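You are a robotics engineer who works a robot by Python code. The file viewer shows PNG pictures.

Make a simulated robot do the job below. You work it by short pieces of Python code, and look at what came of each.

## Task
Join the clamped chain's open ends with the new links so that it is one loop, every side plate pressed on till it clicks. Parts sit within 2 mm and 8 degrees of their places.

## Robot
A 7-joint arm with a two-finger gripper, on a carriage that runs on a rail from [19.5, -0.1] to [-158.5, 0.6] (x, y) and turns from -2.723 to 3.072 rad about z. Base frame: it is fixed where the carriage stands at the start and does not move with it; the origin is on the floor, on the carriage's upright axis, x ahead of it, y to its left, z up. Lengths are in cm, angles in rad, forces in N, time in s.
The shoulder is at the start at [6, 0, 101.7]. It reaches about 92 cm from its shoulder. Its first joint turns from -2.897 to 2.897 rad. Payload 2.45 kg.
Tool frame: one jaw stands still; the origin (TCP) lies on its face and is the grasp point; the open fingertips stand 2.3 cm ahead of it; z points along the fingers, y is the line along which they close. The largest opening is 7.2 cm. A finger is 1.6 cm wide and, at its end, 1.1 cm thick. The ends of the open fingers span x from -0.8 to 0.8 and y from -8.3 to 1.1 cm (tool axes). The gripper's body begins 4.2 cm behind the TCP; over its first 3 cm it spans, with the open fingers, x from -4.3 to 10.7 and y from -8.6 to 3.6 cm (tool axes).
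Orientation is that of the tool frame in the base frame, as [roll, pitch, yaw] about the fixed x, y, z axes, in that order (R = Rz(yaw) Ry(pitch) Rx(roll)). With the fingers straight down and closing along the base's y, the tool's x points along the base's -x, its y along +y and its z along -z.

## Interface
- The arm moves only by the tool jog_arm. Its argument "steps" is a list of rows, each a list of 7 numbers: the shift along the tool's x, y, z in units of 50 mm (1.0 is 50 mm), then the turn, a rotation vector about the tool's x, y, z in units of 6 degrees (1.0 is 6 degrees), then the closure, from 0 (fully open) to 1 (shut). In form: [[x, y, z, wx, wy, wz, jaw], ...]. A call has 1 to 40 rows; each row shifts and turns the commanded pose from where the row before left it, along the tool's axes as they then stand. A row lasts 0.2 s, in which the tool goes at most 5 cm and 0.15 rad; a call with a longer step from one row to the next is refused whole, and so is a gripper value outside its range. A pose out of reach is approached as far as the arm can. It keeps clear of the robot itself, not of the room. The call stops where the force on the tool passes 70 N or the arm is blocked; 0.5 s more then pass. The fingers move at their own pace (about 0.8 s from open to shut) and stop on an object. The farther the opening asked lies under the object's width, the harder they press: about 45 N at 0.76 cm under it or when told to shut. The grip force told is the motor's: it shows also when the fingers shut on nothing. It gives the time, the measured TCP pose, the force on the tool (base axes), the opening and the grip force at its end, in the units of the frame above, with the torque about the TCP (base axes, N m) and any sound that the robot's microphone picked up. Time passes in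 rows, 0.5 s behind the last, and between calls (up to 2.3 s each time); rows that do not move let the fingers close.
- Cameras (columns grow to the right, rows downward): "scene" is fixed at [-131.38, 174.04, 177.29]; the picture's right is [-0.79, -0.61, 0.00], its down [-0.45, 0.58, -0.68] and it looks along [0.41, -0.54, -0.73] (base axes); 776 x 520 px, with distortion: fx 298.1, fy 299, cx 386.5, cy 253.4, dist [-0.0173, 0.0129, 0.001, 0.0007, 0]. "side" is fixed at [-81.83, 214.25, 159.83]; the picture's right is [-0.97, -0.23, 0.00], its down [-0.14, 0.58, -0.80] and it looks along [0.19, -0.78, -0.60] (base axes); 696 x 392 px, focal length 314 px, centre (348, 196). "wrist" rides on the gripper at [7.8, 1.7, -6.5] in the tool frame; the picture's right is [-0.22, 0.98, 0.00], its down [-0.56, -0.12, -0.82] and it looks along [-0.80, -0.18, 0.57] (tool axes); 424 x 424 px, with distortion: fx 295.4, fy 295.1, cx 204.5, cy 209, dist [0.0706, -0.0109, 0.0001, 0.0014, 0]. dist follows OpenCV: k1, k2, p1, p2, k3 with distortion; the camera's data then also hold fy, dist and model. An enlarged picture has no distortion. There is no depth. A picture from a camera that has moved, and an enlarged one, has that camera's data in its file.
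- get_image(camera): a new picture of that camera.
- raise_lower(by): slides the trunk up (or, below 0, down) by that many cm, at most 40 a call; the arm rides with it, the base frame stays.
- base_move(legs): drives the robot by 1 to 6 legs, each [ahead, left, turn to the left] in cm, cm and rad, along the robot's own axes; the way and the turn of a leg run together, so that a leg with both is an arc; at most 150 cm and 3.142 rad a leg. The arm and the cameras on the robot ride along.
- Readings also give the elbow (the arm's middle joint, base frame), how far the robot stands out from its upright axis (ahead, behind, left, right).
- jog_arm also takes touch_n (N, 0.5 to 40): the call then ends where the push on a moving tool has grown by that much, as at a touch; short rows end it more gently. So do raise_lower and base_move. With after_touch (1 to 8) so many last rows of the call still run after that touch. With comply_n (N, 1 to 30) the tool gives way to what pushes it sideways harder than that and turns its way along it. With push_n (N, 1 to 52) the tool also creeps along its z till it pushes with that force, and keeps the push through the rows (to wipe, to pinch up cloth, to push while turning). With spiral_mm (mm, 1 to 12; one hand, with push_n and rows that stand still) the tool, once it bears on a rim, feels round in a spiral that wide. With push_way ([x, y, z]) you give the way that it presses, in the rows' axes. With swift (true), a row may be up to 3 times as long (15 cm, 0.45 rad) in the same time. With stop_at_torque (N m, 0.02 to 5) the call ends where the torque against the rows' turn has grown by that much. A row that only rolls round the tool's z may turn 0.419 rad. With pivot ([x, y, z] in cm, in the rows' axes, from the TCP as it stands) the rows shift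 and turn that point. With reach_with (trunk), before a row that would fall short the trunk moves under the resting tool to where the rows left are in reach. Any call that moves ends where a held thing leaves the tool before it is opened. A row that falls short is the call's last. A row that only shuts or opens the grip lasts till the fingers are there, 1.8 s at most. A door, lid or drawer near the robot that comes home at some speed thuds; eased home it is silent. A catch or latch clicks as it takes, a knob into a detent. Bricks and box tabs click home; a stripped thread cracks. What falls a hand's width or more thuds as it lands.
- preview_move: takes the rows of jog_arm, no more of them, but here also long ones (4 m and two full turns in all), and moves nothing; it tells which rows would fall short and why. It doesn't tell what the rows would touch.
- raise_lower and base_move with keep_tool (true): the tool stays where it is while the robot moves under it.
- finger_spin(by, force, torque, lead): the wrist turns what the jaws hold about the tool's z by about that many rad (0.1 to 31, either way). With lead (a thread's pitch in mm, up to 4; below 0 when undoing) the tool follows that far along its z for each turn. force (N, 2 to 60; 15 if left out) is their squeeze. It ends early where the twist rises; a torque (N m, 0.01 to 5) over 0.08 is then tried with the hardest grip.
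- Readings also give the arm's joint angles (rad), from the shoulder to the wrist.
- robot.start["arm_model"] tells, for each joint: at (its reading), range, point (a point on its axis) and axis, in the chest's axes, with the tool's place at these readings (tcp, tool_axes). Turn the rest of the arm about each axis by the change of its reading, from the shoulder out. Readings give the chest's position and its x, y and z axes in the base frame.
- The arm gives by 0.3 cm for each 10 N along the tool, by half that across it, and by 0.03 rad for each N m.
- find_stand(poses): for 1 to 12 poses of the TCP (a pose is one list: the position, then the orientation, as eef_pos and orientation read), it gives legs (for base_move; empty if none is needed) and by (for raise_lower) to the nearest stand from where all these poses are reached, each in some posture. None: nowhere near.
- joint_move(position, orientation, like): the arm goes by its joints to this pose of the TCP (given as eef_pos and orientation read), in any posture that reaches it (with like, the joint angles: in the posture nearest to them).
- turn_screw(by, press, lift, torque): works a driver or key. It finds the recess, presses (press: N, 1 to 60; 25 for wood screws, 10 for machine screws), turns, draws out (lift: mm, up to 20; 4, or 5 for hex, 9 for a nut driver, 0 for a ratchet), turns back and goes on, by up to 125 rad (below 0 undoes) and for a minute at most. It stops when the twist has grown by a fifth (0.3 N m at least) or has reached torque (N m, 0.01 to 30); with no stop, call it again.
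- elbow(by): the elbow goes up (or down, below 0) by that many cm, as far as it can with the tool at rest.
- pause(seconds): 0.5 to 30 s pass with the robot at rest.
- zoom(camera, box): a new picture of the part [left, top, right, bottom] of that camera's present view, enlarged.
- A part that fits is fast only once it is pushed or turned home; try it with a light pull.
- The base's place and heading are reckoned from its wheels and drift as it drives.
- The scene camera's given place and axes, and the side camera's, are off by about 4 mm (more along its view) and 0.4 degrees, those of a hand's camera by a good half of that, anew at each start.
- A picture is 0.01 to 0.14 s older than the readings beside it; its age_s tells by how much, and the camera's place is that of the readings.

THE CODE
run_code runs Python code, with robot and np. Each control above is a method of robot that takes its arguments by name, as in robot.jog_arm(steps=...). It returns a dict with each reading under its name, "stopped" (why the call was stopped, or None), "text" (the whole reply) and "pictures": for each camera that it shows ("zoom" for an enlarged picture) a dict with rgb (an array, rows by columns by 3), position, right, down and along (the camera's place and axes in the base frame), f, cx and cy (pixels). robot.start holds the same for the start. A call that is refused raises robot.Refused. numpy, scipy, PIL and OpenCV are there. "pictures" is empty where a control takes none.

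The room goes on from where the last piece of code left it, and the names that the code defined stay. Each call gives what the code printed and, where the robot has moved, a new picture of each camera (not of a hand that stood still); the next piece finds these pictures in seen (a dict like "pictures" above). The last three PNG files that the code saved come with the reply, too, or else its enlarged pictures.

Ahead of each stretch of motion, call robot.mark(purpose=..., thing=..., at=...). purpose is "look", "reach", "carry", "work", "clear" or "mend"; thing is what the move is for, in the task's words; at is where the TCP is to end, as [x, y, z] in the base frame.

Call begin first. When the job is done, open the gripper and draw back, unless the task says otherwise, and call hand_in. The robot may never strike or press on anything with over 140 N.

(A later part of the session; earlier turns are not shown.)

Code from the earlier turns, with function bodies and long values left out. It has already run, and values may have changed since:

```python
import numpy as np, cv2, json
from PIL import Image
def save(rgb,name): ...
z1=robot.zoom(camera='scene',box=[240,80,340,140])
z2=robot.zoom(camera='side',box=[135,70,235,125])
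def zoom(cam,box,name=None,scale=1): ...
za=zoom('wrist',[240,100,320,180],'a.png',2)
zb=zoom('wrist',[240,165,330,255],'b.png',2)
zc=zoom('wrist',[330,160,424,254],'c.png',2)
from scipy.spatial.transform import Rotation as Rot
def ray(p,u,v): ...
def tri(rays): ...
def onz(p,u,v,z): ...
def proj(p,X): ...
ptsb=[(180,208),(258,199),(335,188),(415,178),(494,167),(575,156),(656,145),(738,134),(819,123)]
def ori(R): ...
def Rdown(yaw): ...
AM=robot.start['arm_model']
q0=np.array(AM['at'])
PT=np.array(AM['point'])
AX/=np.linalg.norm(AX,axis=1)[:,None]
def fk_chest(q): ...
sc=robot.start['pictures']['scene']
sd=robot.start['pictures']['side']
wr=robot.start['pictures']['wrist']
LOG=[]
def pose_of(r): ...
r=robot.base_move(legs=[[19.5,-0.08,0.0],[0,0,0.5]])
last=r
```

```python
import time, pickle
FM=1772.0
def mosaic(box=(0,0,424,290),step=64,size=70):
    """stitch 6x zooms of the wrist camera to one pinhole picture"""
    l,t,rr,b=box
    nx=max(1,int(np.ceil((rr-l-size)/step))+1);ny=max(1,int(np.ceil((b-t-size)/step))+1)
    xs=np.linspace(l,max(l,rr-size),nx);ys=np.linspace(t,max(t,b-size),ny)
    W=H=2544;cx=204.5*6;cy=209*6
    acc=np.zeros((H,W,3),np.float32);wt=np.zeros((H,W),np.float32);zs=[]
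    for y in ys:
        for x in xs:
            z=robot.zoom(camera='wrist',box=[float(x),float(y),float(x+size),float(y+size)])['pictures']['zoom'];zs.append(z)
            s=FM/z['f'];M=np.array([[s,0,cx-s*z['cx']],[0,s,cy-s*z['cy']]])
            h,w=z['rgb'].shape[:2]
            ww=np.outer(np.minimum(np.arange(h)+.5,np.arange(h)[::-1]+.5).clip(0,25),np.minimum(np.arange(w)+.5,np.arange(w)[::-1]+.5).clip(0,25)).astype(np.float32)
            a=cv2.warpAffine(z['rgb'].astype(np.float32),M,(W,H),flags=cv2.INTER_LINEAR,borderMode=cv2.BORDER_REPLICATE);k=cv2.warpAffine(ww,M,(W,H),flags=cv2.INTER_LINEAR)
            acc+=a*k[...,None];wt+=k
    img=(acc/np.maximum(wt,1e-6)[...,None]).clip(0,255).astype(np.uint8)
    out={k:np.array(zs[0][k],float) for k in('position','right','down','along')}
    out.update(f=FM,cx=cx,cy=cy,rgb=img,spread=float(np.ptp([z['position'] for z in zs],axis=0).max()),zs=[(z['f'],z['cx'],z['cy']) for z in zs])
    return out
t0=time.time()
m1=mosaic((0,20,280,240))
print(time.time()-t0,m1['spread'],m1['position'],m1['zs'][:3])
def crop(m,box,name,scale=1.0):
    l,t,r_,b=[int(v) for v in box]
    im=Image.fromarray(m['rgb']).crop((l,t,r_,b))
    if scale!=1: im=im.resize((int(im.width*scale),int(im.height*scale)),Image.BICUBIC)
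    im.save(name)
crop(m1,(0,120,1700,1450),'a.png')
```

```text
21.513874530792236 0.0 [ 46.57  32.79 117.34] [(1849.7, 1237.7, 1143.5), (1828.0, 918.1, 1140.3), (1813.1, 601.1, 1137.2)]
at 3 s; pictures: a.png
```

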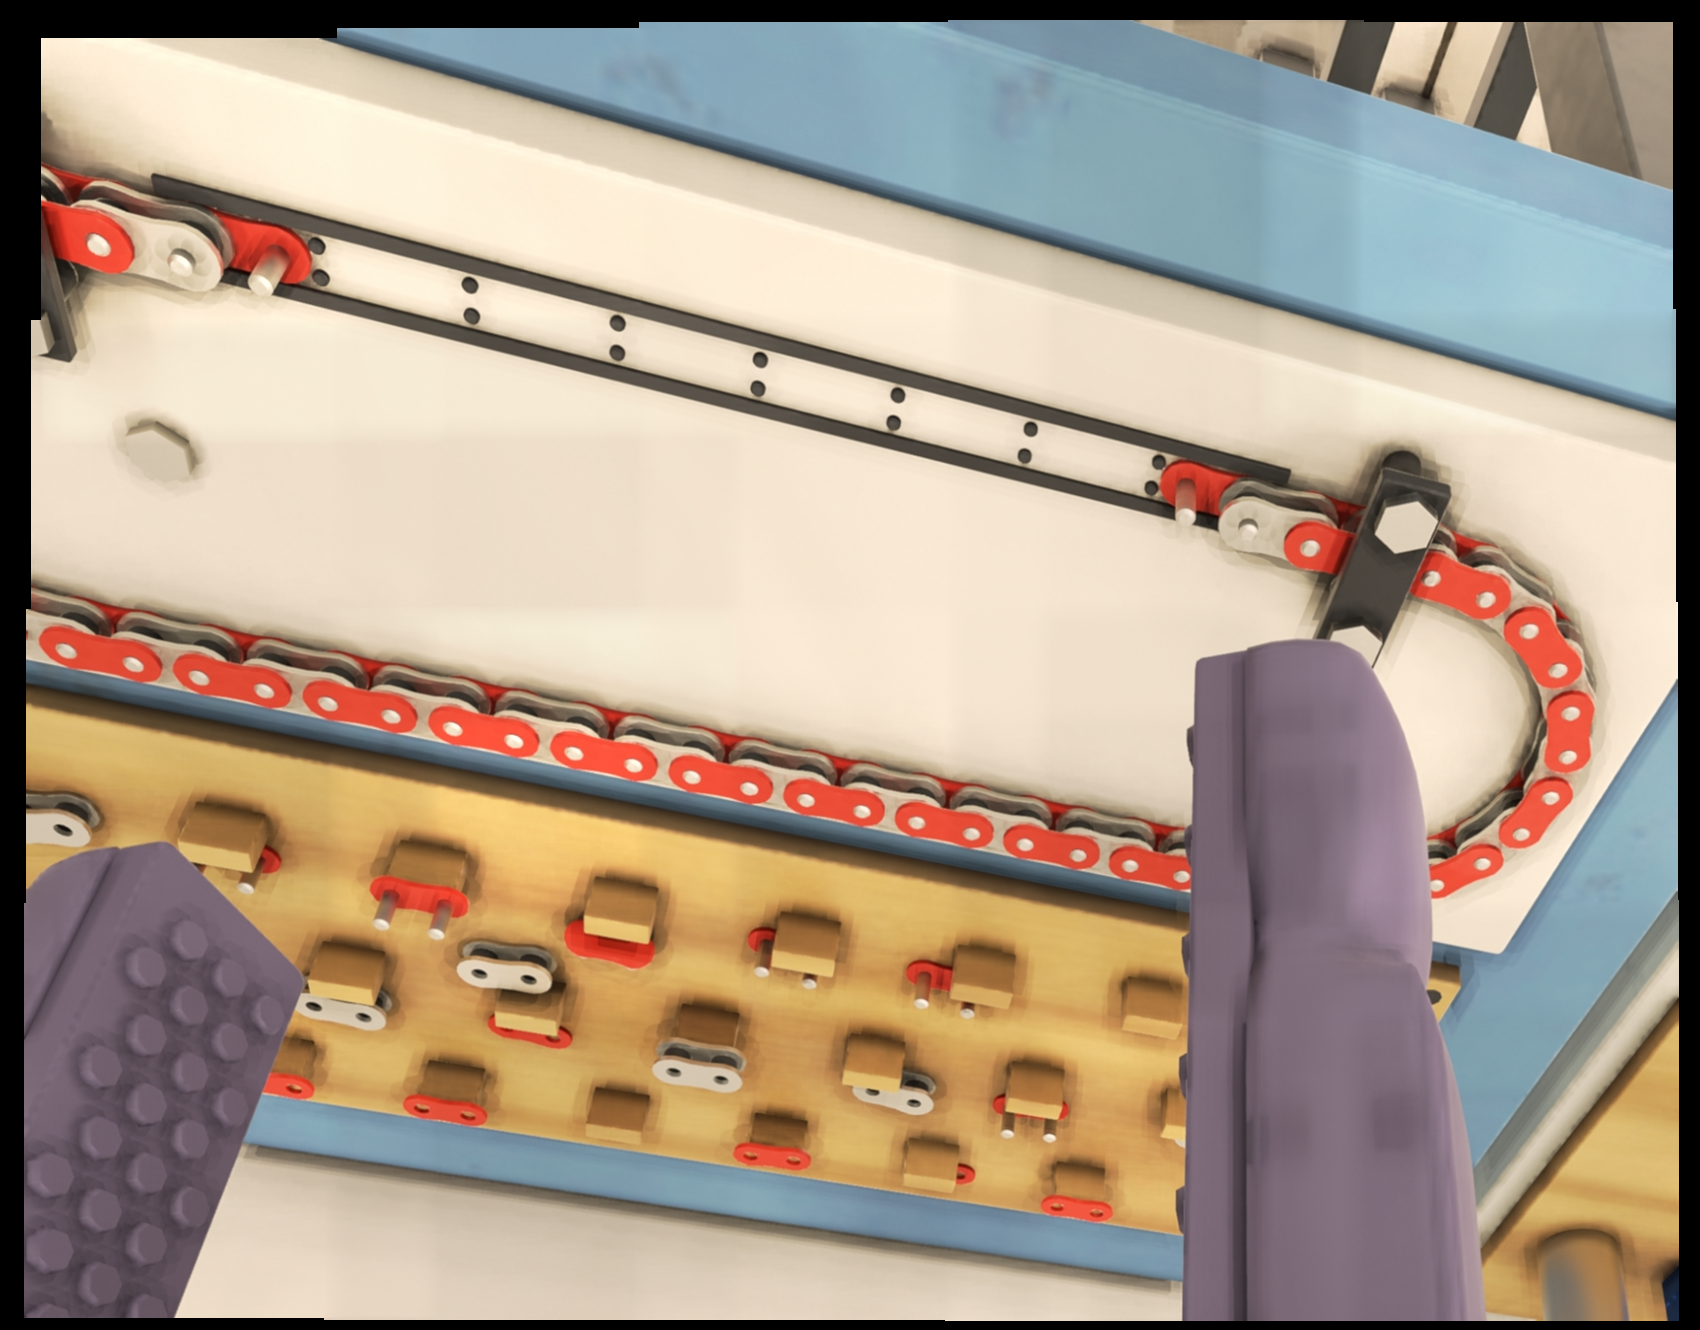

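```python
from scipy.spatial.transform import Slerp
S={'p':np.array([54.06,35.05,110.93]),'R':Rot.from_euler('xyz',[np.pi,0,-2.642]).as_matrix(),'jaw':0.0}
RB=Rdown(-np.pi/2)
def jaw_of(w): return float(np.clip(1-w/7.2,0,1))
def rows_to(poses,p0=None,R0=None):
    p=S['p'].copy() if p0 is None else p0.copy();R=S['R'].copy() if R0 is None else R0.copy();rows=[]
    for pn,Rn,j in poses:
        d=R.T@(pn-p)/5.0;w=Rot.from_matrix(R.T@Rn).as_rotvec()/np.radians(6)
        rows.append([float(v) for v in (*d,*w,j)]);p,R=np.array(pn,float),Rn
    return rows
def path(wps,vmax=3.5,wmax=0.13,blend=1.5,nmin=2,p0=None,R0=None,j0=None):
    """smooth path through waypoints [(p,R,jaw)], corners rounded"""
    P=[S['p'] if p0 is None else p0]+[np.array(w[0],float) for w in wps];Rs=[S['R'] if R0 is None else R0]+[w[1] for w in wps];J=[S['jaw'] if j0 is None else j0]+[w[2] for w in wps]
    T=[0]
    for i in range(1,len(P)):
        T.append(T[-1]+max(np.linalg.norm(P[i]-P[i-1])/vmax,Rot.from_matrix(Rs[i-1].T@Rs[i]).magnitude()/wmax,0.3))
    T=np.array(T);sl=Slerp(T,Rot.from_matrix(Rs));P=np.array(P)
    tot=T[-1];ramp=min(2.0,max(tot,1.0));n=max(nmin,int(np.ceil(tot+ramp)))
    tt=(np.arange(n)+.5);v=np.minimum(1,np.minimum(tt,n-tt)/ramp);s=np.cumsum(v)/v.sum()*tot;s[-1]=tot
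    out=[]
    for si in s:
        h=min(blend/vmax,si,tot-si);ss=np.linspace(si-h,si+h,9)
        p=np.array([np.interp(ss,T,P[:,k]).mean() for k in range(3)])
        out.append((p,sl(min(si,tot)).as_matrix(),float(np.interp(si,T,J))))
    return out
def show(r):
    print('t',r['time_s'],'pos',r['eef_pos'],'ori',r['orientation'],'F',r['wrist_force'],'M',r['moment'],'w',r['gripper_width'],'g',r['grasp_force'],'q',r['joint angles'],'stop:',r['stopped'])
    known=('time_s','eef_pos','orientation','wrist_force','moment','gripper_width','grasp_force','joint angles','elbow','trunk travel','robot x','stands out','chest')
    for l in r['text'].split('\n'):
        if not l.startswith(known): print('   >>',l)
def run(poses,**kw):
    global last
    rows=rows_to(poses);assert len(rows)<=40,len(rows)
    r=robot.jog_arm(steps=rows,**kw);last=r
    S['p'],S['R'],S['jaw']=np.array(poses[-1][0],float),poses[-1][1],poses[-1][2]
    LOG.append((S['p'].copy(),S['R'].copy(),{k:v for k,v in r.items() if k!='pictures'}))
    show(r);p,R=pose_of(r)
    print('   err pos',p-S['p'],'rot',Rot.from_matrix(R@S['R'].T).as_rotvec())
    return r
def prev(poses):
    r=robot.preview_move(steps=rows_to(poses));print(r['text']);return r
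pl=path([([70,21,96],RB,0.0)])
print(len(pl));prev(pl)
robot.mark(purpose='look',thing="the chain's open ends and the guide",at=[70,21,96])
r=run(pl);print(r['pictures'].keys())
```

```text
11
every row is in reach
t 5.8 pos [70.24, 20.96, 95.99] ori [3.139, 0.003, -1.572] F [-0.1, 0.1, 0.8] M [-0.02, 0.01, -0.02] w 7.2 g 0.0 q [0.391, 0.555, 0.372, 1.843, -0.511, 0.927, -1.197] stop: None
   >> joints allow a turn about the tool's z of: [6.283, -2.094]
   err pos [ 0.24 -0.04 -0.01] rot [ 0.003  0.003 -0.001]
dict_keys([])
at 6 s; pictures: scene, wrist, side
```

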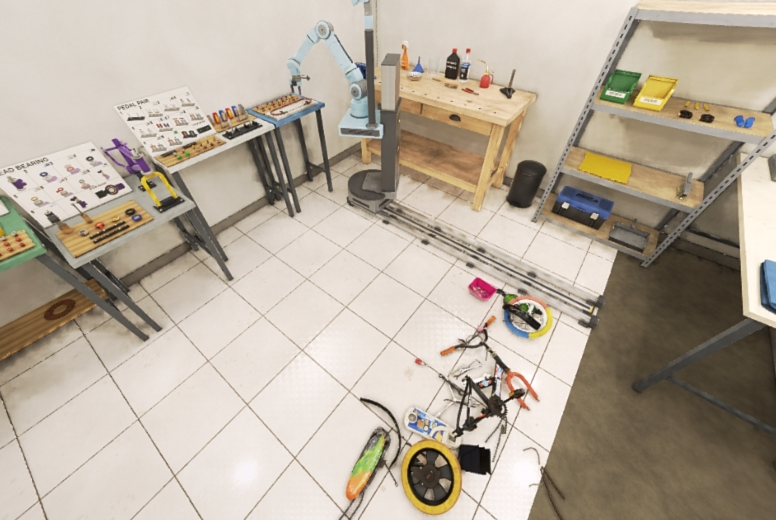

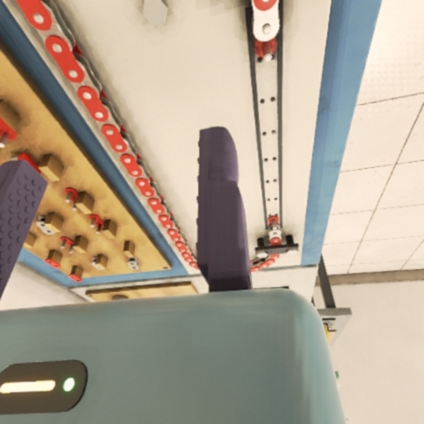

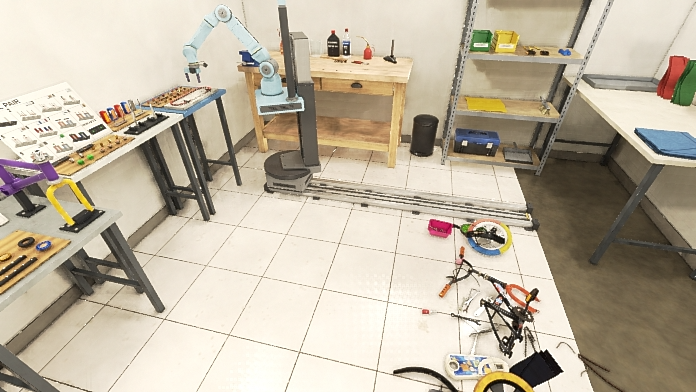

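```python
m2=mosaic((0,0,326,290));m2['rd']=last
print(m2['position'],m2['right'],m2['down'],m2['along'])
crop(m2,(0,0,1960,1760),'a.png',0.8)
crop(m2,(1400,0,1800,700),'b.png',2)
crop(m2,(1450,900,1850,1600),'c.png',2)
pw=seen['wrist'];print(pw['position'],pw['along'])
p,R=pose_of(last);print(R.T@(m2['position']-p),R.T@m2['right'],R.T@m2['down'],R.T@m2['along'])
```

```text
[ 68.55  13.14 102.62] [-0.976  0.219  0.006] [0.13  0.557 0.82 ] [ 0.176  0.801 -0.572]
[ 68.55  13.14 102.62] [ 0.176  0.801 -0.572]
[ 7.802  1.698 -6.649] [-0.218  0.976 -0.003] [-0.56  -0.127 -0.819] [-0.799 -0.176  0.574]
at 6 s; pictures: a.png, b.png, c.png
```

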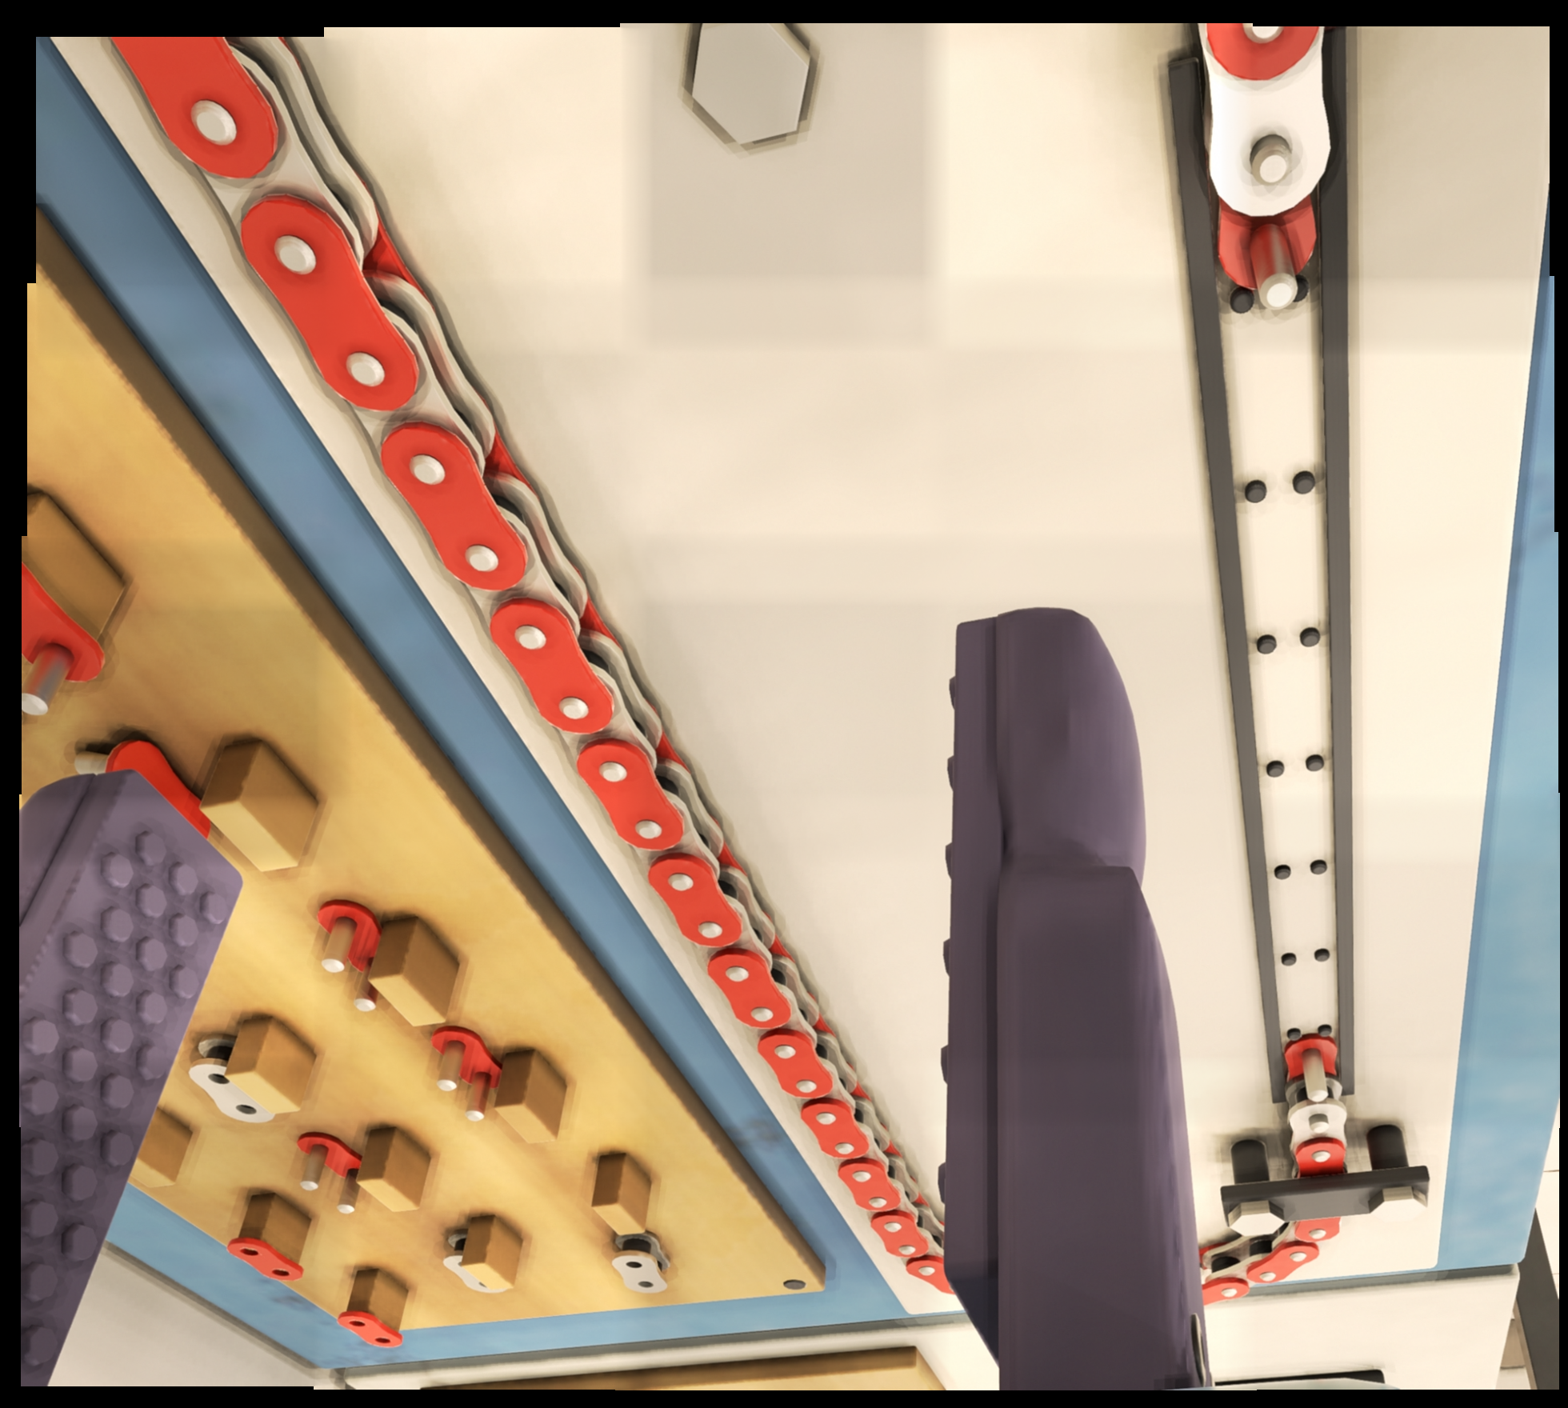

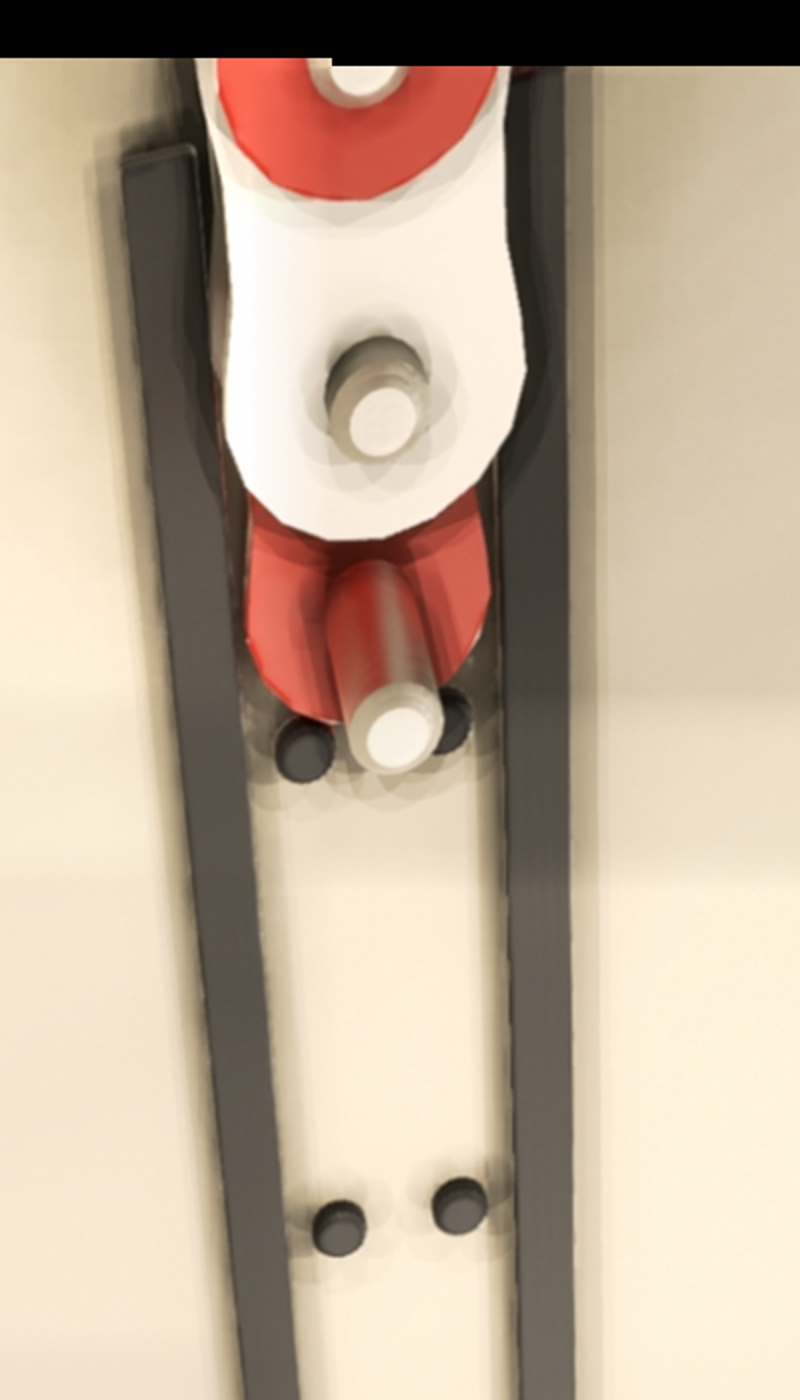

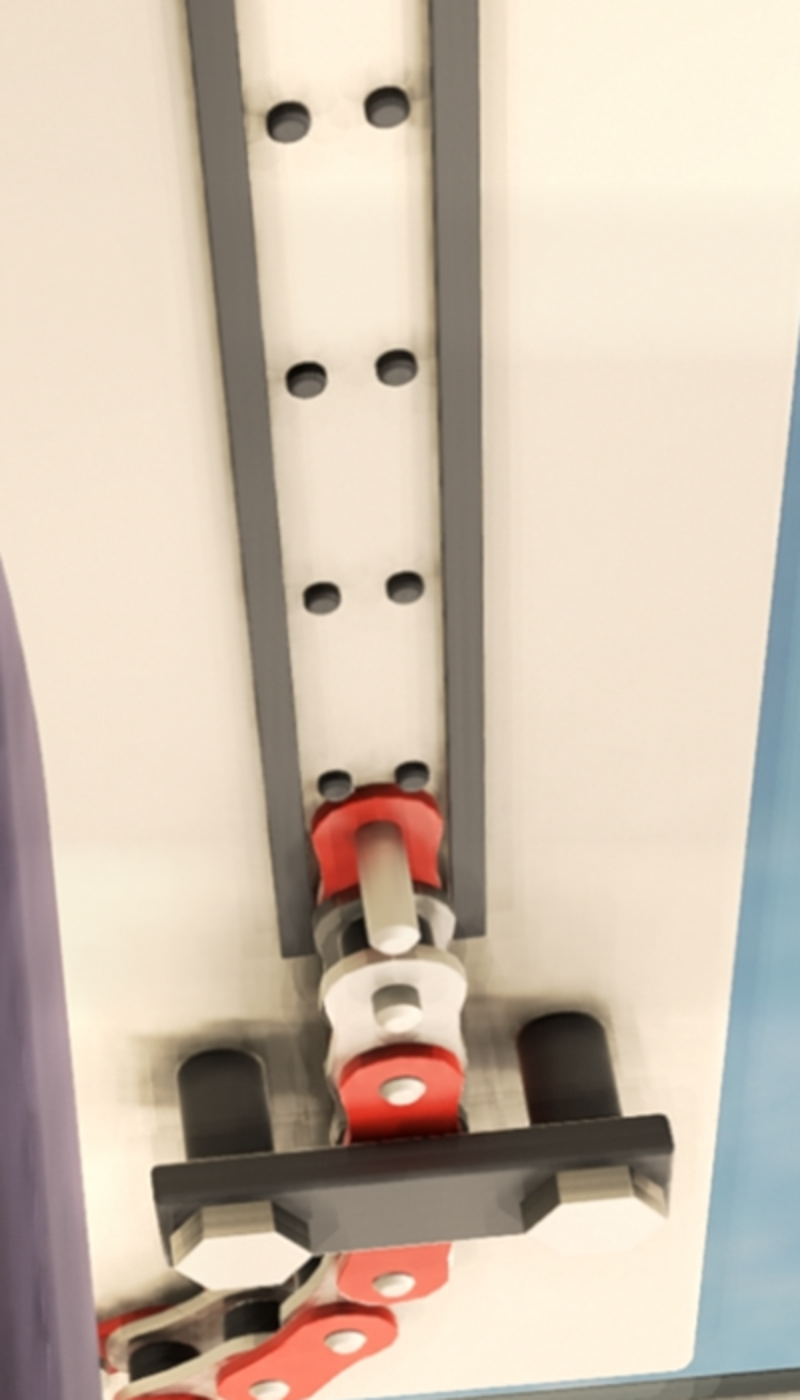

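```python
pl=path([([87,15,94.5],RB,0.0)])
prev(pl)
robot.mark(purpose='look',thing='the new links on the board',at=[87,15,94.5])
r=run(pl)
m3=mosaic((0,0,326,290));m3['rd']=last
p,R=pose_of(last);print(m3['position'],R.T@(m3['position']-p),R.T@m3['right'],R.T@m3['down'],R.T@m3['along'])
crop(m3,(0,0,1960,1760),'a.png',0.9)
```

```text
every row is in reach
t 7.8 pos [86.95, 15.14, 94.52] ori [3.139, 0.003, -1.574] F [-0.5, 0.3, 1.2] M [0.0, 0.0, -0.01] w 7.2 g 0.1 q [0.466, 0.888, 0.312, 1.204, -0.627, 1.285, -1.564] stop: None
   >> joints allow a turn about the tool's z of: [6.283, -1.571]
   err pos [-0.05  0.14  0.02] rot [ 0.003  0.003 -0.003]
[ 85.47   7.12 100.89] [ 8.006  1.471 -6.39 ] [-0.218  0.976 -0.001] [-0.559 -0.125 -0.819] [-0.8   -0.178  0.573]
at 8 s; pictures: scene, wrist, side, a.png
```

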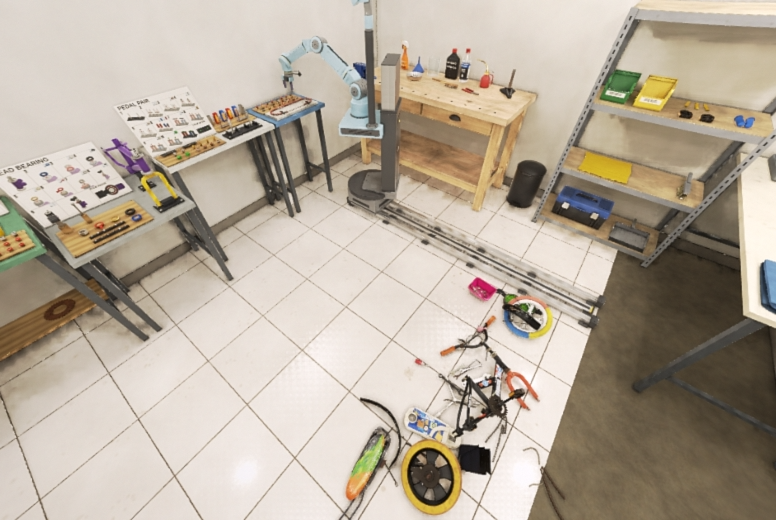

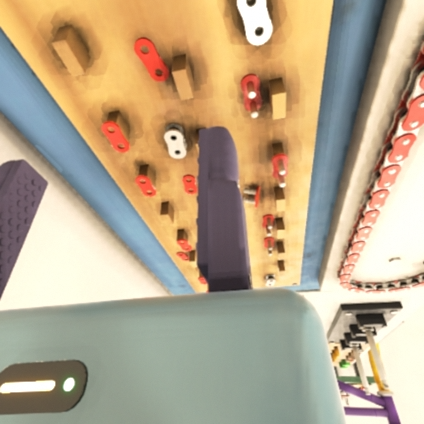

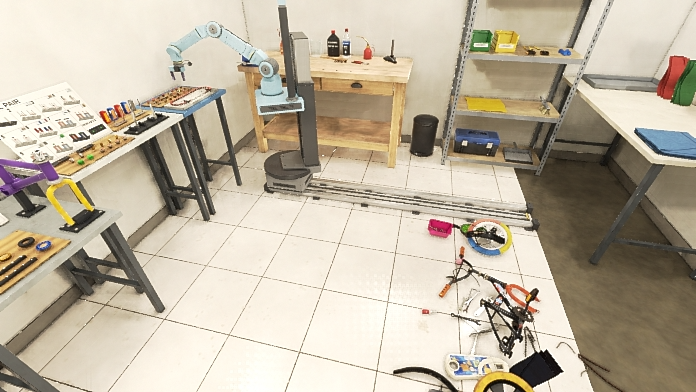

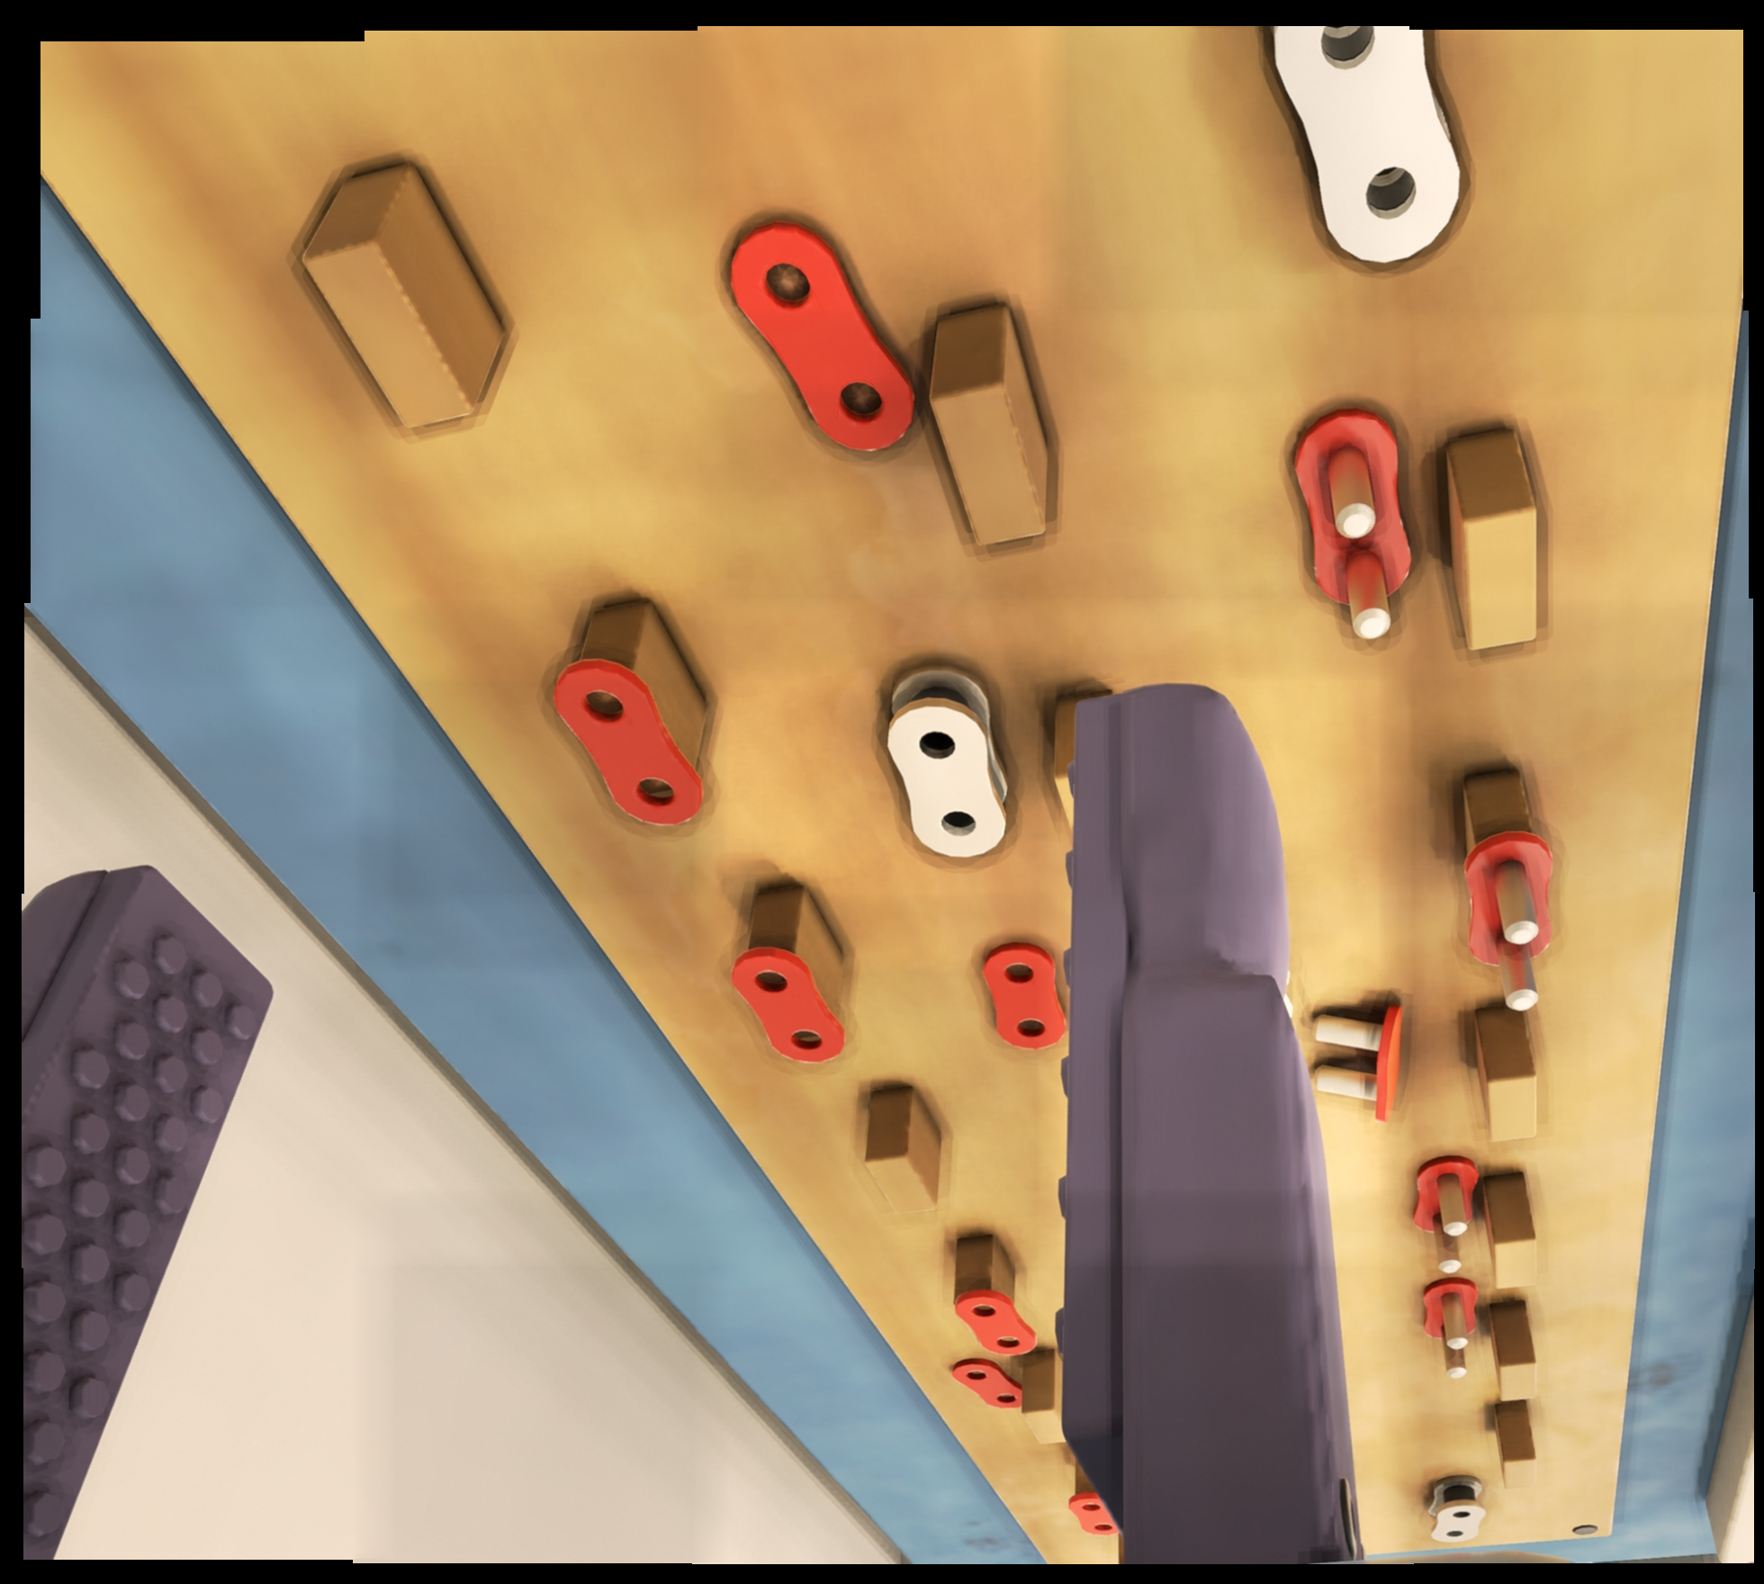

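```python
from scipy import ndimage as ndi
from scipy.optimize import least_squares
def blob(m,u,v,r,kind):
    u0,v0=int(round(u)),int(round(v));a=m['rgb'][v0-r:v0+r+1,u0-r:u0+r+1].astype(float)
    g=ndi.gaussian_filter(a.min(2) if kind=='w' else a.mean(2),0.7)
    if kind=='d': g=-g
    c=g[r-3:r+4,r-3:r+4].max()
    if kind=='d': th=(np.percentile(g,25)+c)/2
    else: th=c-18
    lab,n=ndi.label(g>th);yy,xx=np.unravel_index(np.argmax(g[r-3:r+4,r-3:r+4]),(7,7));k=lab==lab[r-3+yy,r-3+xx]
    k=ndi.binary_fill_holes(k);cy,cx=ndi.center_of_mass(k)
    return (u0-r+cx,v0-r+cy)
OBS={}
VIEWS={'m1':m1,'m2':m2,'m3':m3,'za':za,'zb':zb,'zc':zc}
def add(view,name,u,v,s=1.0,off=(0,0),kind=None,r=18,sig=1.5):
    u=(u+.5)/s-.5+off[0];v=(v+.5)/s-.5+off[1]
    if kind:
        uu,vv=blob(VIEWS[view],u,v,r,kind)
        if np.hypot(uu-u,vv-v)<5: u,v=uu,vv;sig=0.7
    OBS[(view,name)]=(u,v,sig)
o1=(0,120)
for i,(a,b) in enumerate([((317,246),(320,278)),((470,285),(471,316)),((617,323),(617,352)),((760,359),(758,388)),((897,395),(893,423)),((1031,429),(1024,456)),((1159,462),(1151,488))]):
    k='d' if 0<i<6 else None
    add('m1',f'D{i}n',*a,off=o1,kind=k,r=13);add('m1',f'D{i}f',*b,off=o1,kind=k,r=13)
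for i,(b,a) in enumerate([((1241,299),None),((1255,491),(1303,481)),((1266,644),(1309,636)),((1275,768),(1314,762)),((1282,871),(1318,866)),((1288,958),(1321,954)),((1293,1034),(1325,1030))]):
    k='d' if 0<i<6 else None
    if a: add('m2',f'D{i}n',*a,s=.8,kind=k,r=19 if i<3 else 14)
    add('m2',f'D{i}f',*b,s=.8,kind=k,r=19 if i<3 else 14)
for n,a,b in [('A0',(178,263),(1272,168)),('A1',(260,286),(1279,294)),('B1',(1186,518),(1318,1097)),('B0',(1247,530),(1319,1128))]:
    add('m1',n,*a,off=o1);add('m2',n,*b,s=.8)
c1=[(66,651),(133,664),(199,678),(265,691),(328,704),(391,717),(453,729),(514,742),(574,753),(633,765),(692,777),(749,789),(806,801),(862,812),(917,823),(971,834),(1025,845),(1078,856),(1130,866),(1182,877)]
c2=[(213,122),(295,255),(366,371),(427,469),(482,559),(530,637),(574,708),(613,772),(649,830),(680,882),(710,930),(737,974),(762,1015),(785,1052),(806,1086),(825,1118),(844,1149),(861,1176),(877,1203),(893,1227),(908,1250)]
print([onz(m1,u,v+120,87.3)[1].round(2) for u,v in c1[:4]],[onz(m2,u/.8,v/.8,87.3)[1].round(2) for u,v in c2[:4]],[onz(zb,u/2,v/2,87.3)[1].round(2) for u,v in ptsb[:4]])
for n in ('A1','B1','D3n','D3f'): print(n,tri([ray(VIEWS[v],*OBS[(v,n)][:2]) for v in('m1','m2')]))
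crop(m1,(150,880,700,1300),'a.png',2.5)
crop(m1,(640,980,1190,1380),'b.png',2.5)
crop(m2,(250,1080,1050,1720),'c.png',1.75)
```

```text
[np.float64(15.98), np.float64(17.27), np.float64(18.57), np.float64(19.88)] [np.float64(17.88), np.float64(19.23), np.float64(20.59), np.float64(21.9)] [np.float64(16.15), np.float64(17.46), np.float64(18.75), np.float64(20.07)]
A1 (array([67.094, 21.507, 88.058]), [0.086, 0.086])
B1 (array([67.156, 37.922, 88.151]), [0.11, 0.11])
D3n (array([66.822, 29.712, 86.997]), [0.096, 0.096])
D3f (array([67.438, 29.706, 86.996]), [0.096, 0.096])
at 8 s; pictures: a.png, b.png, c.png
```

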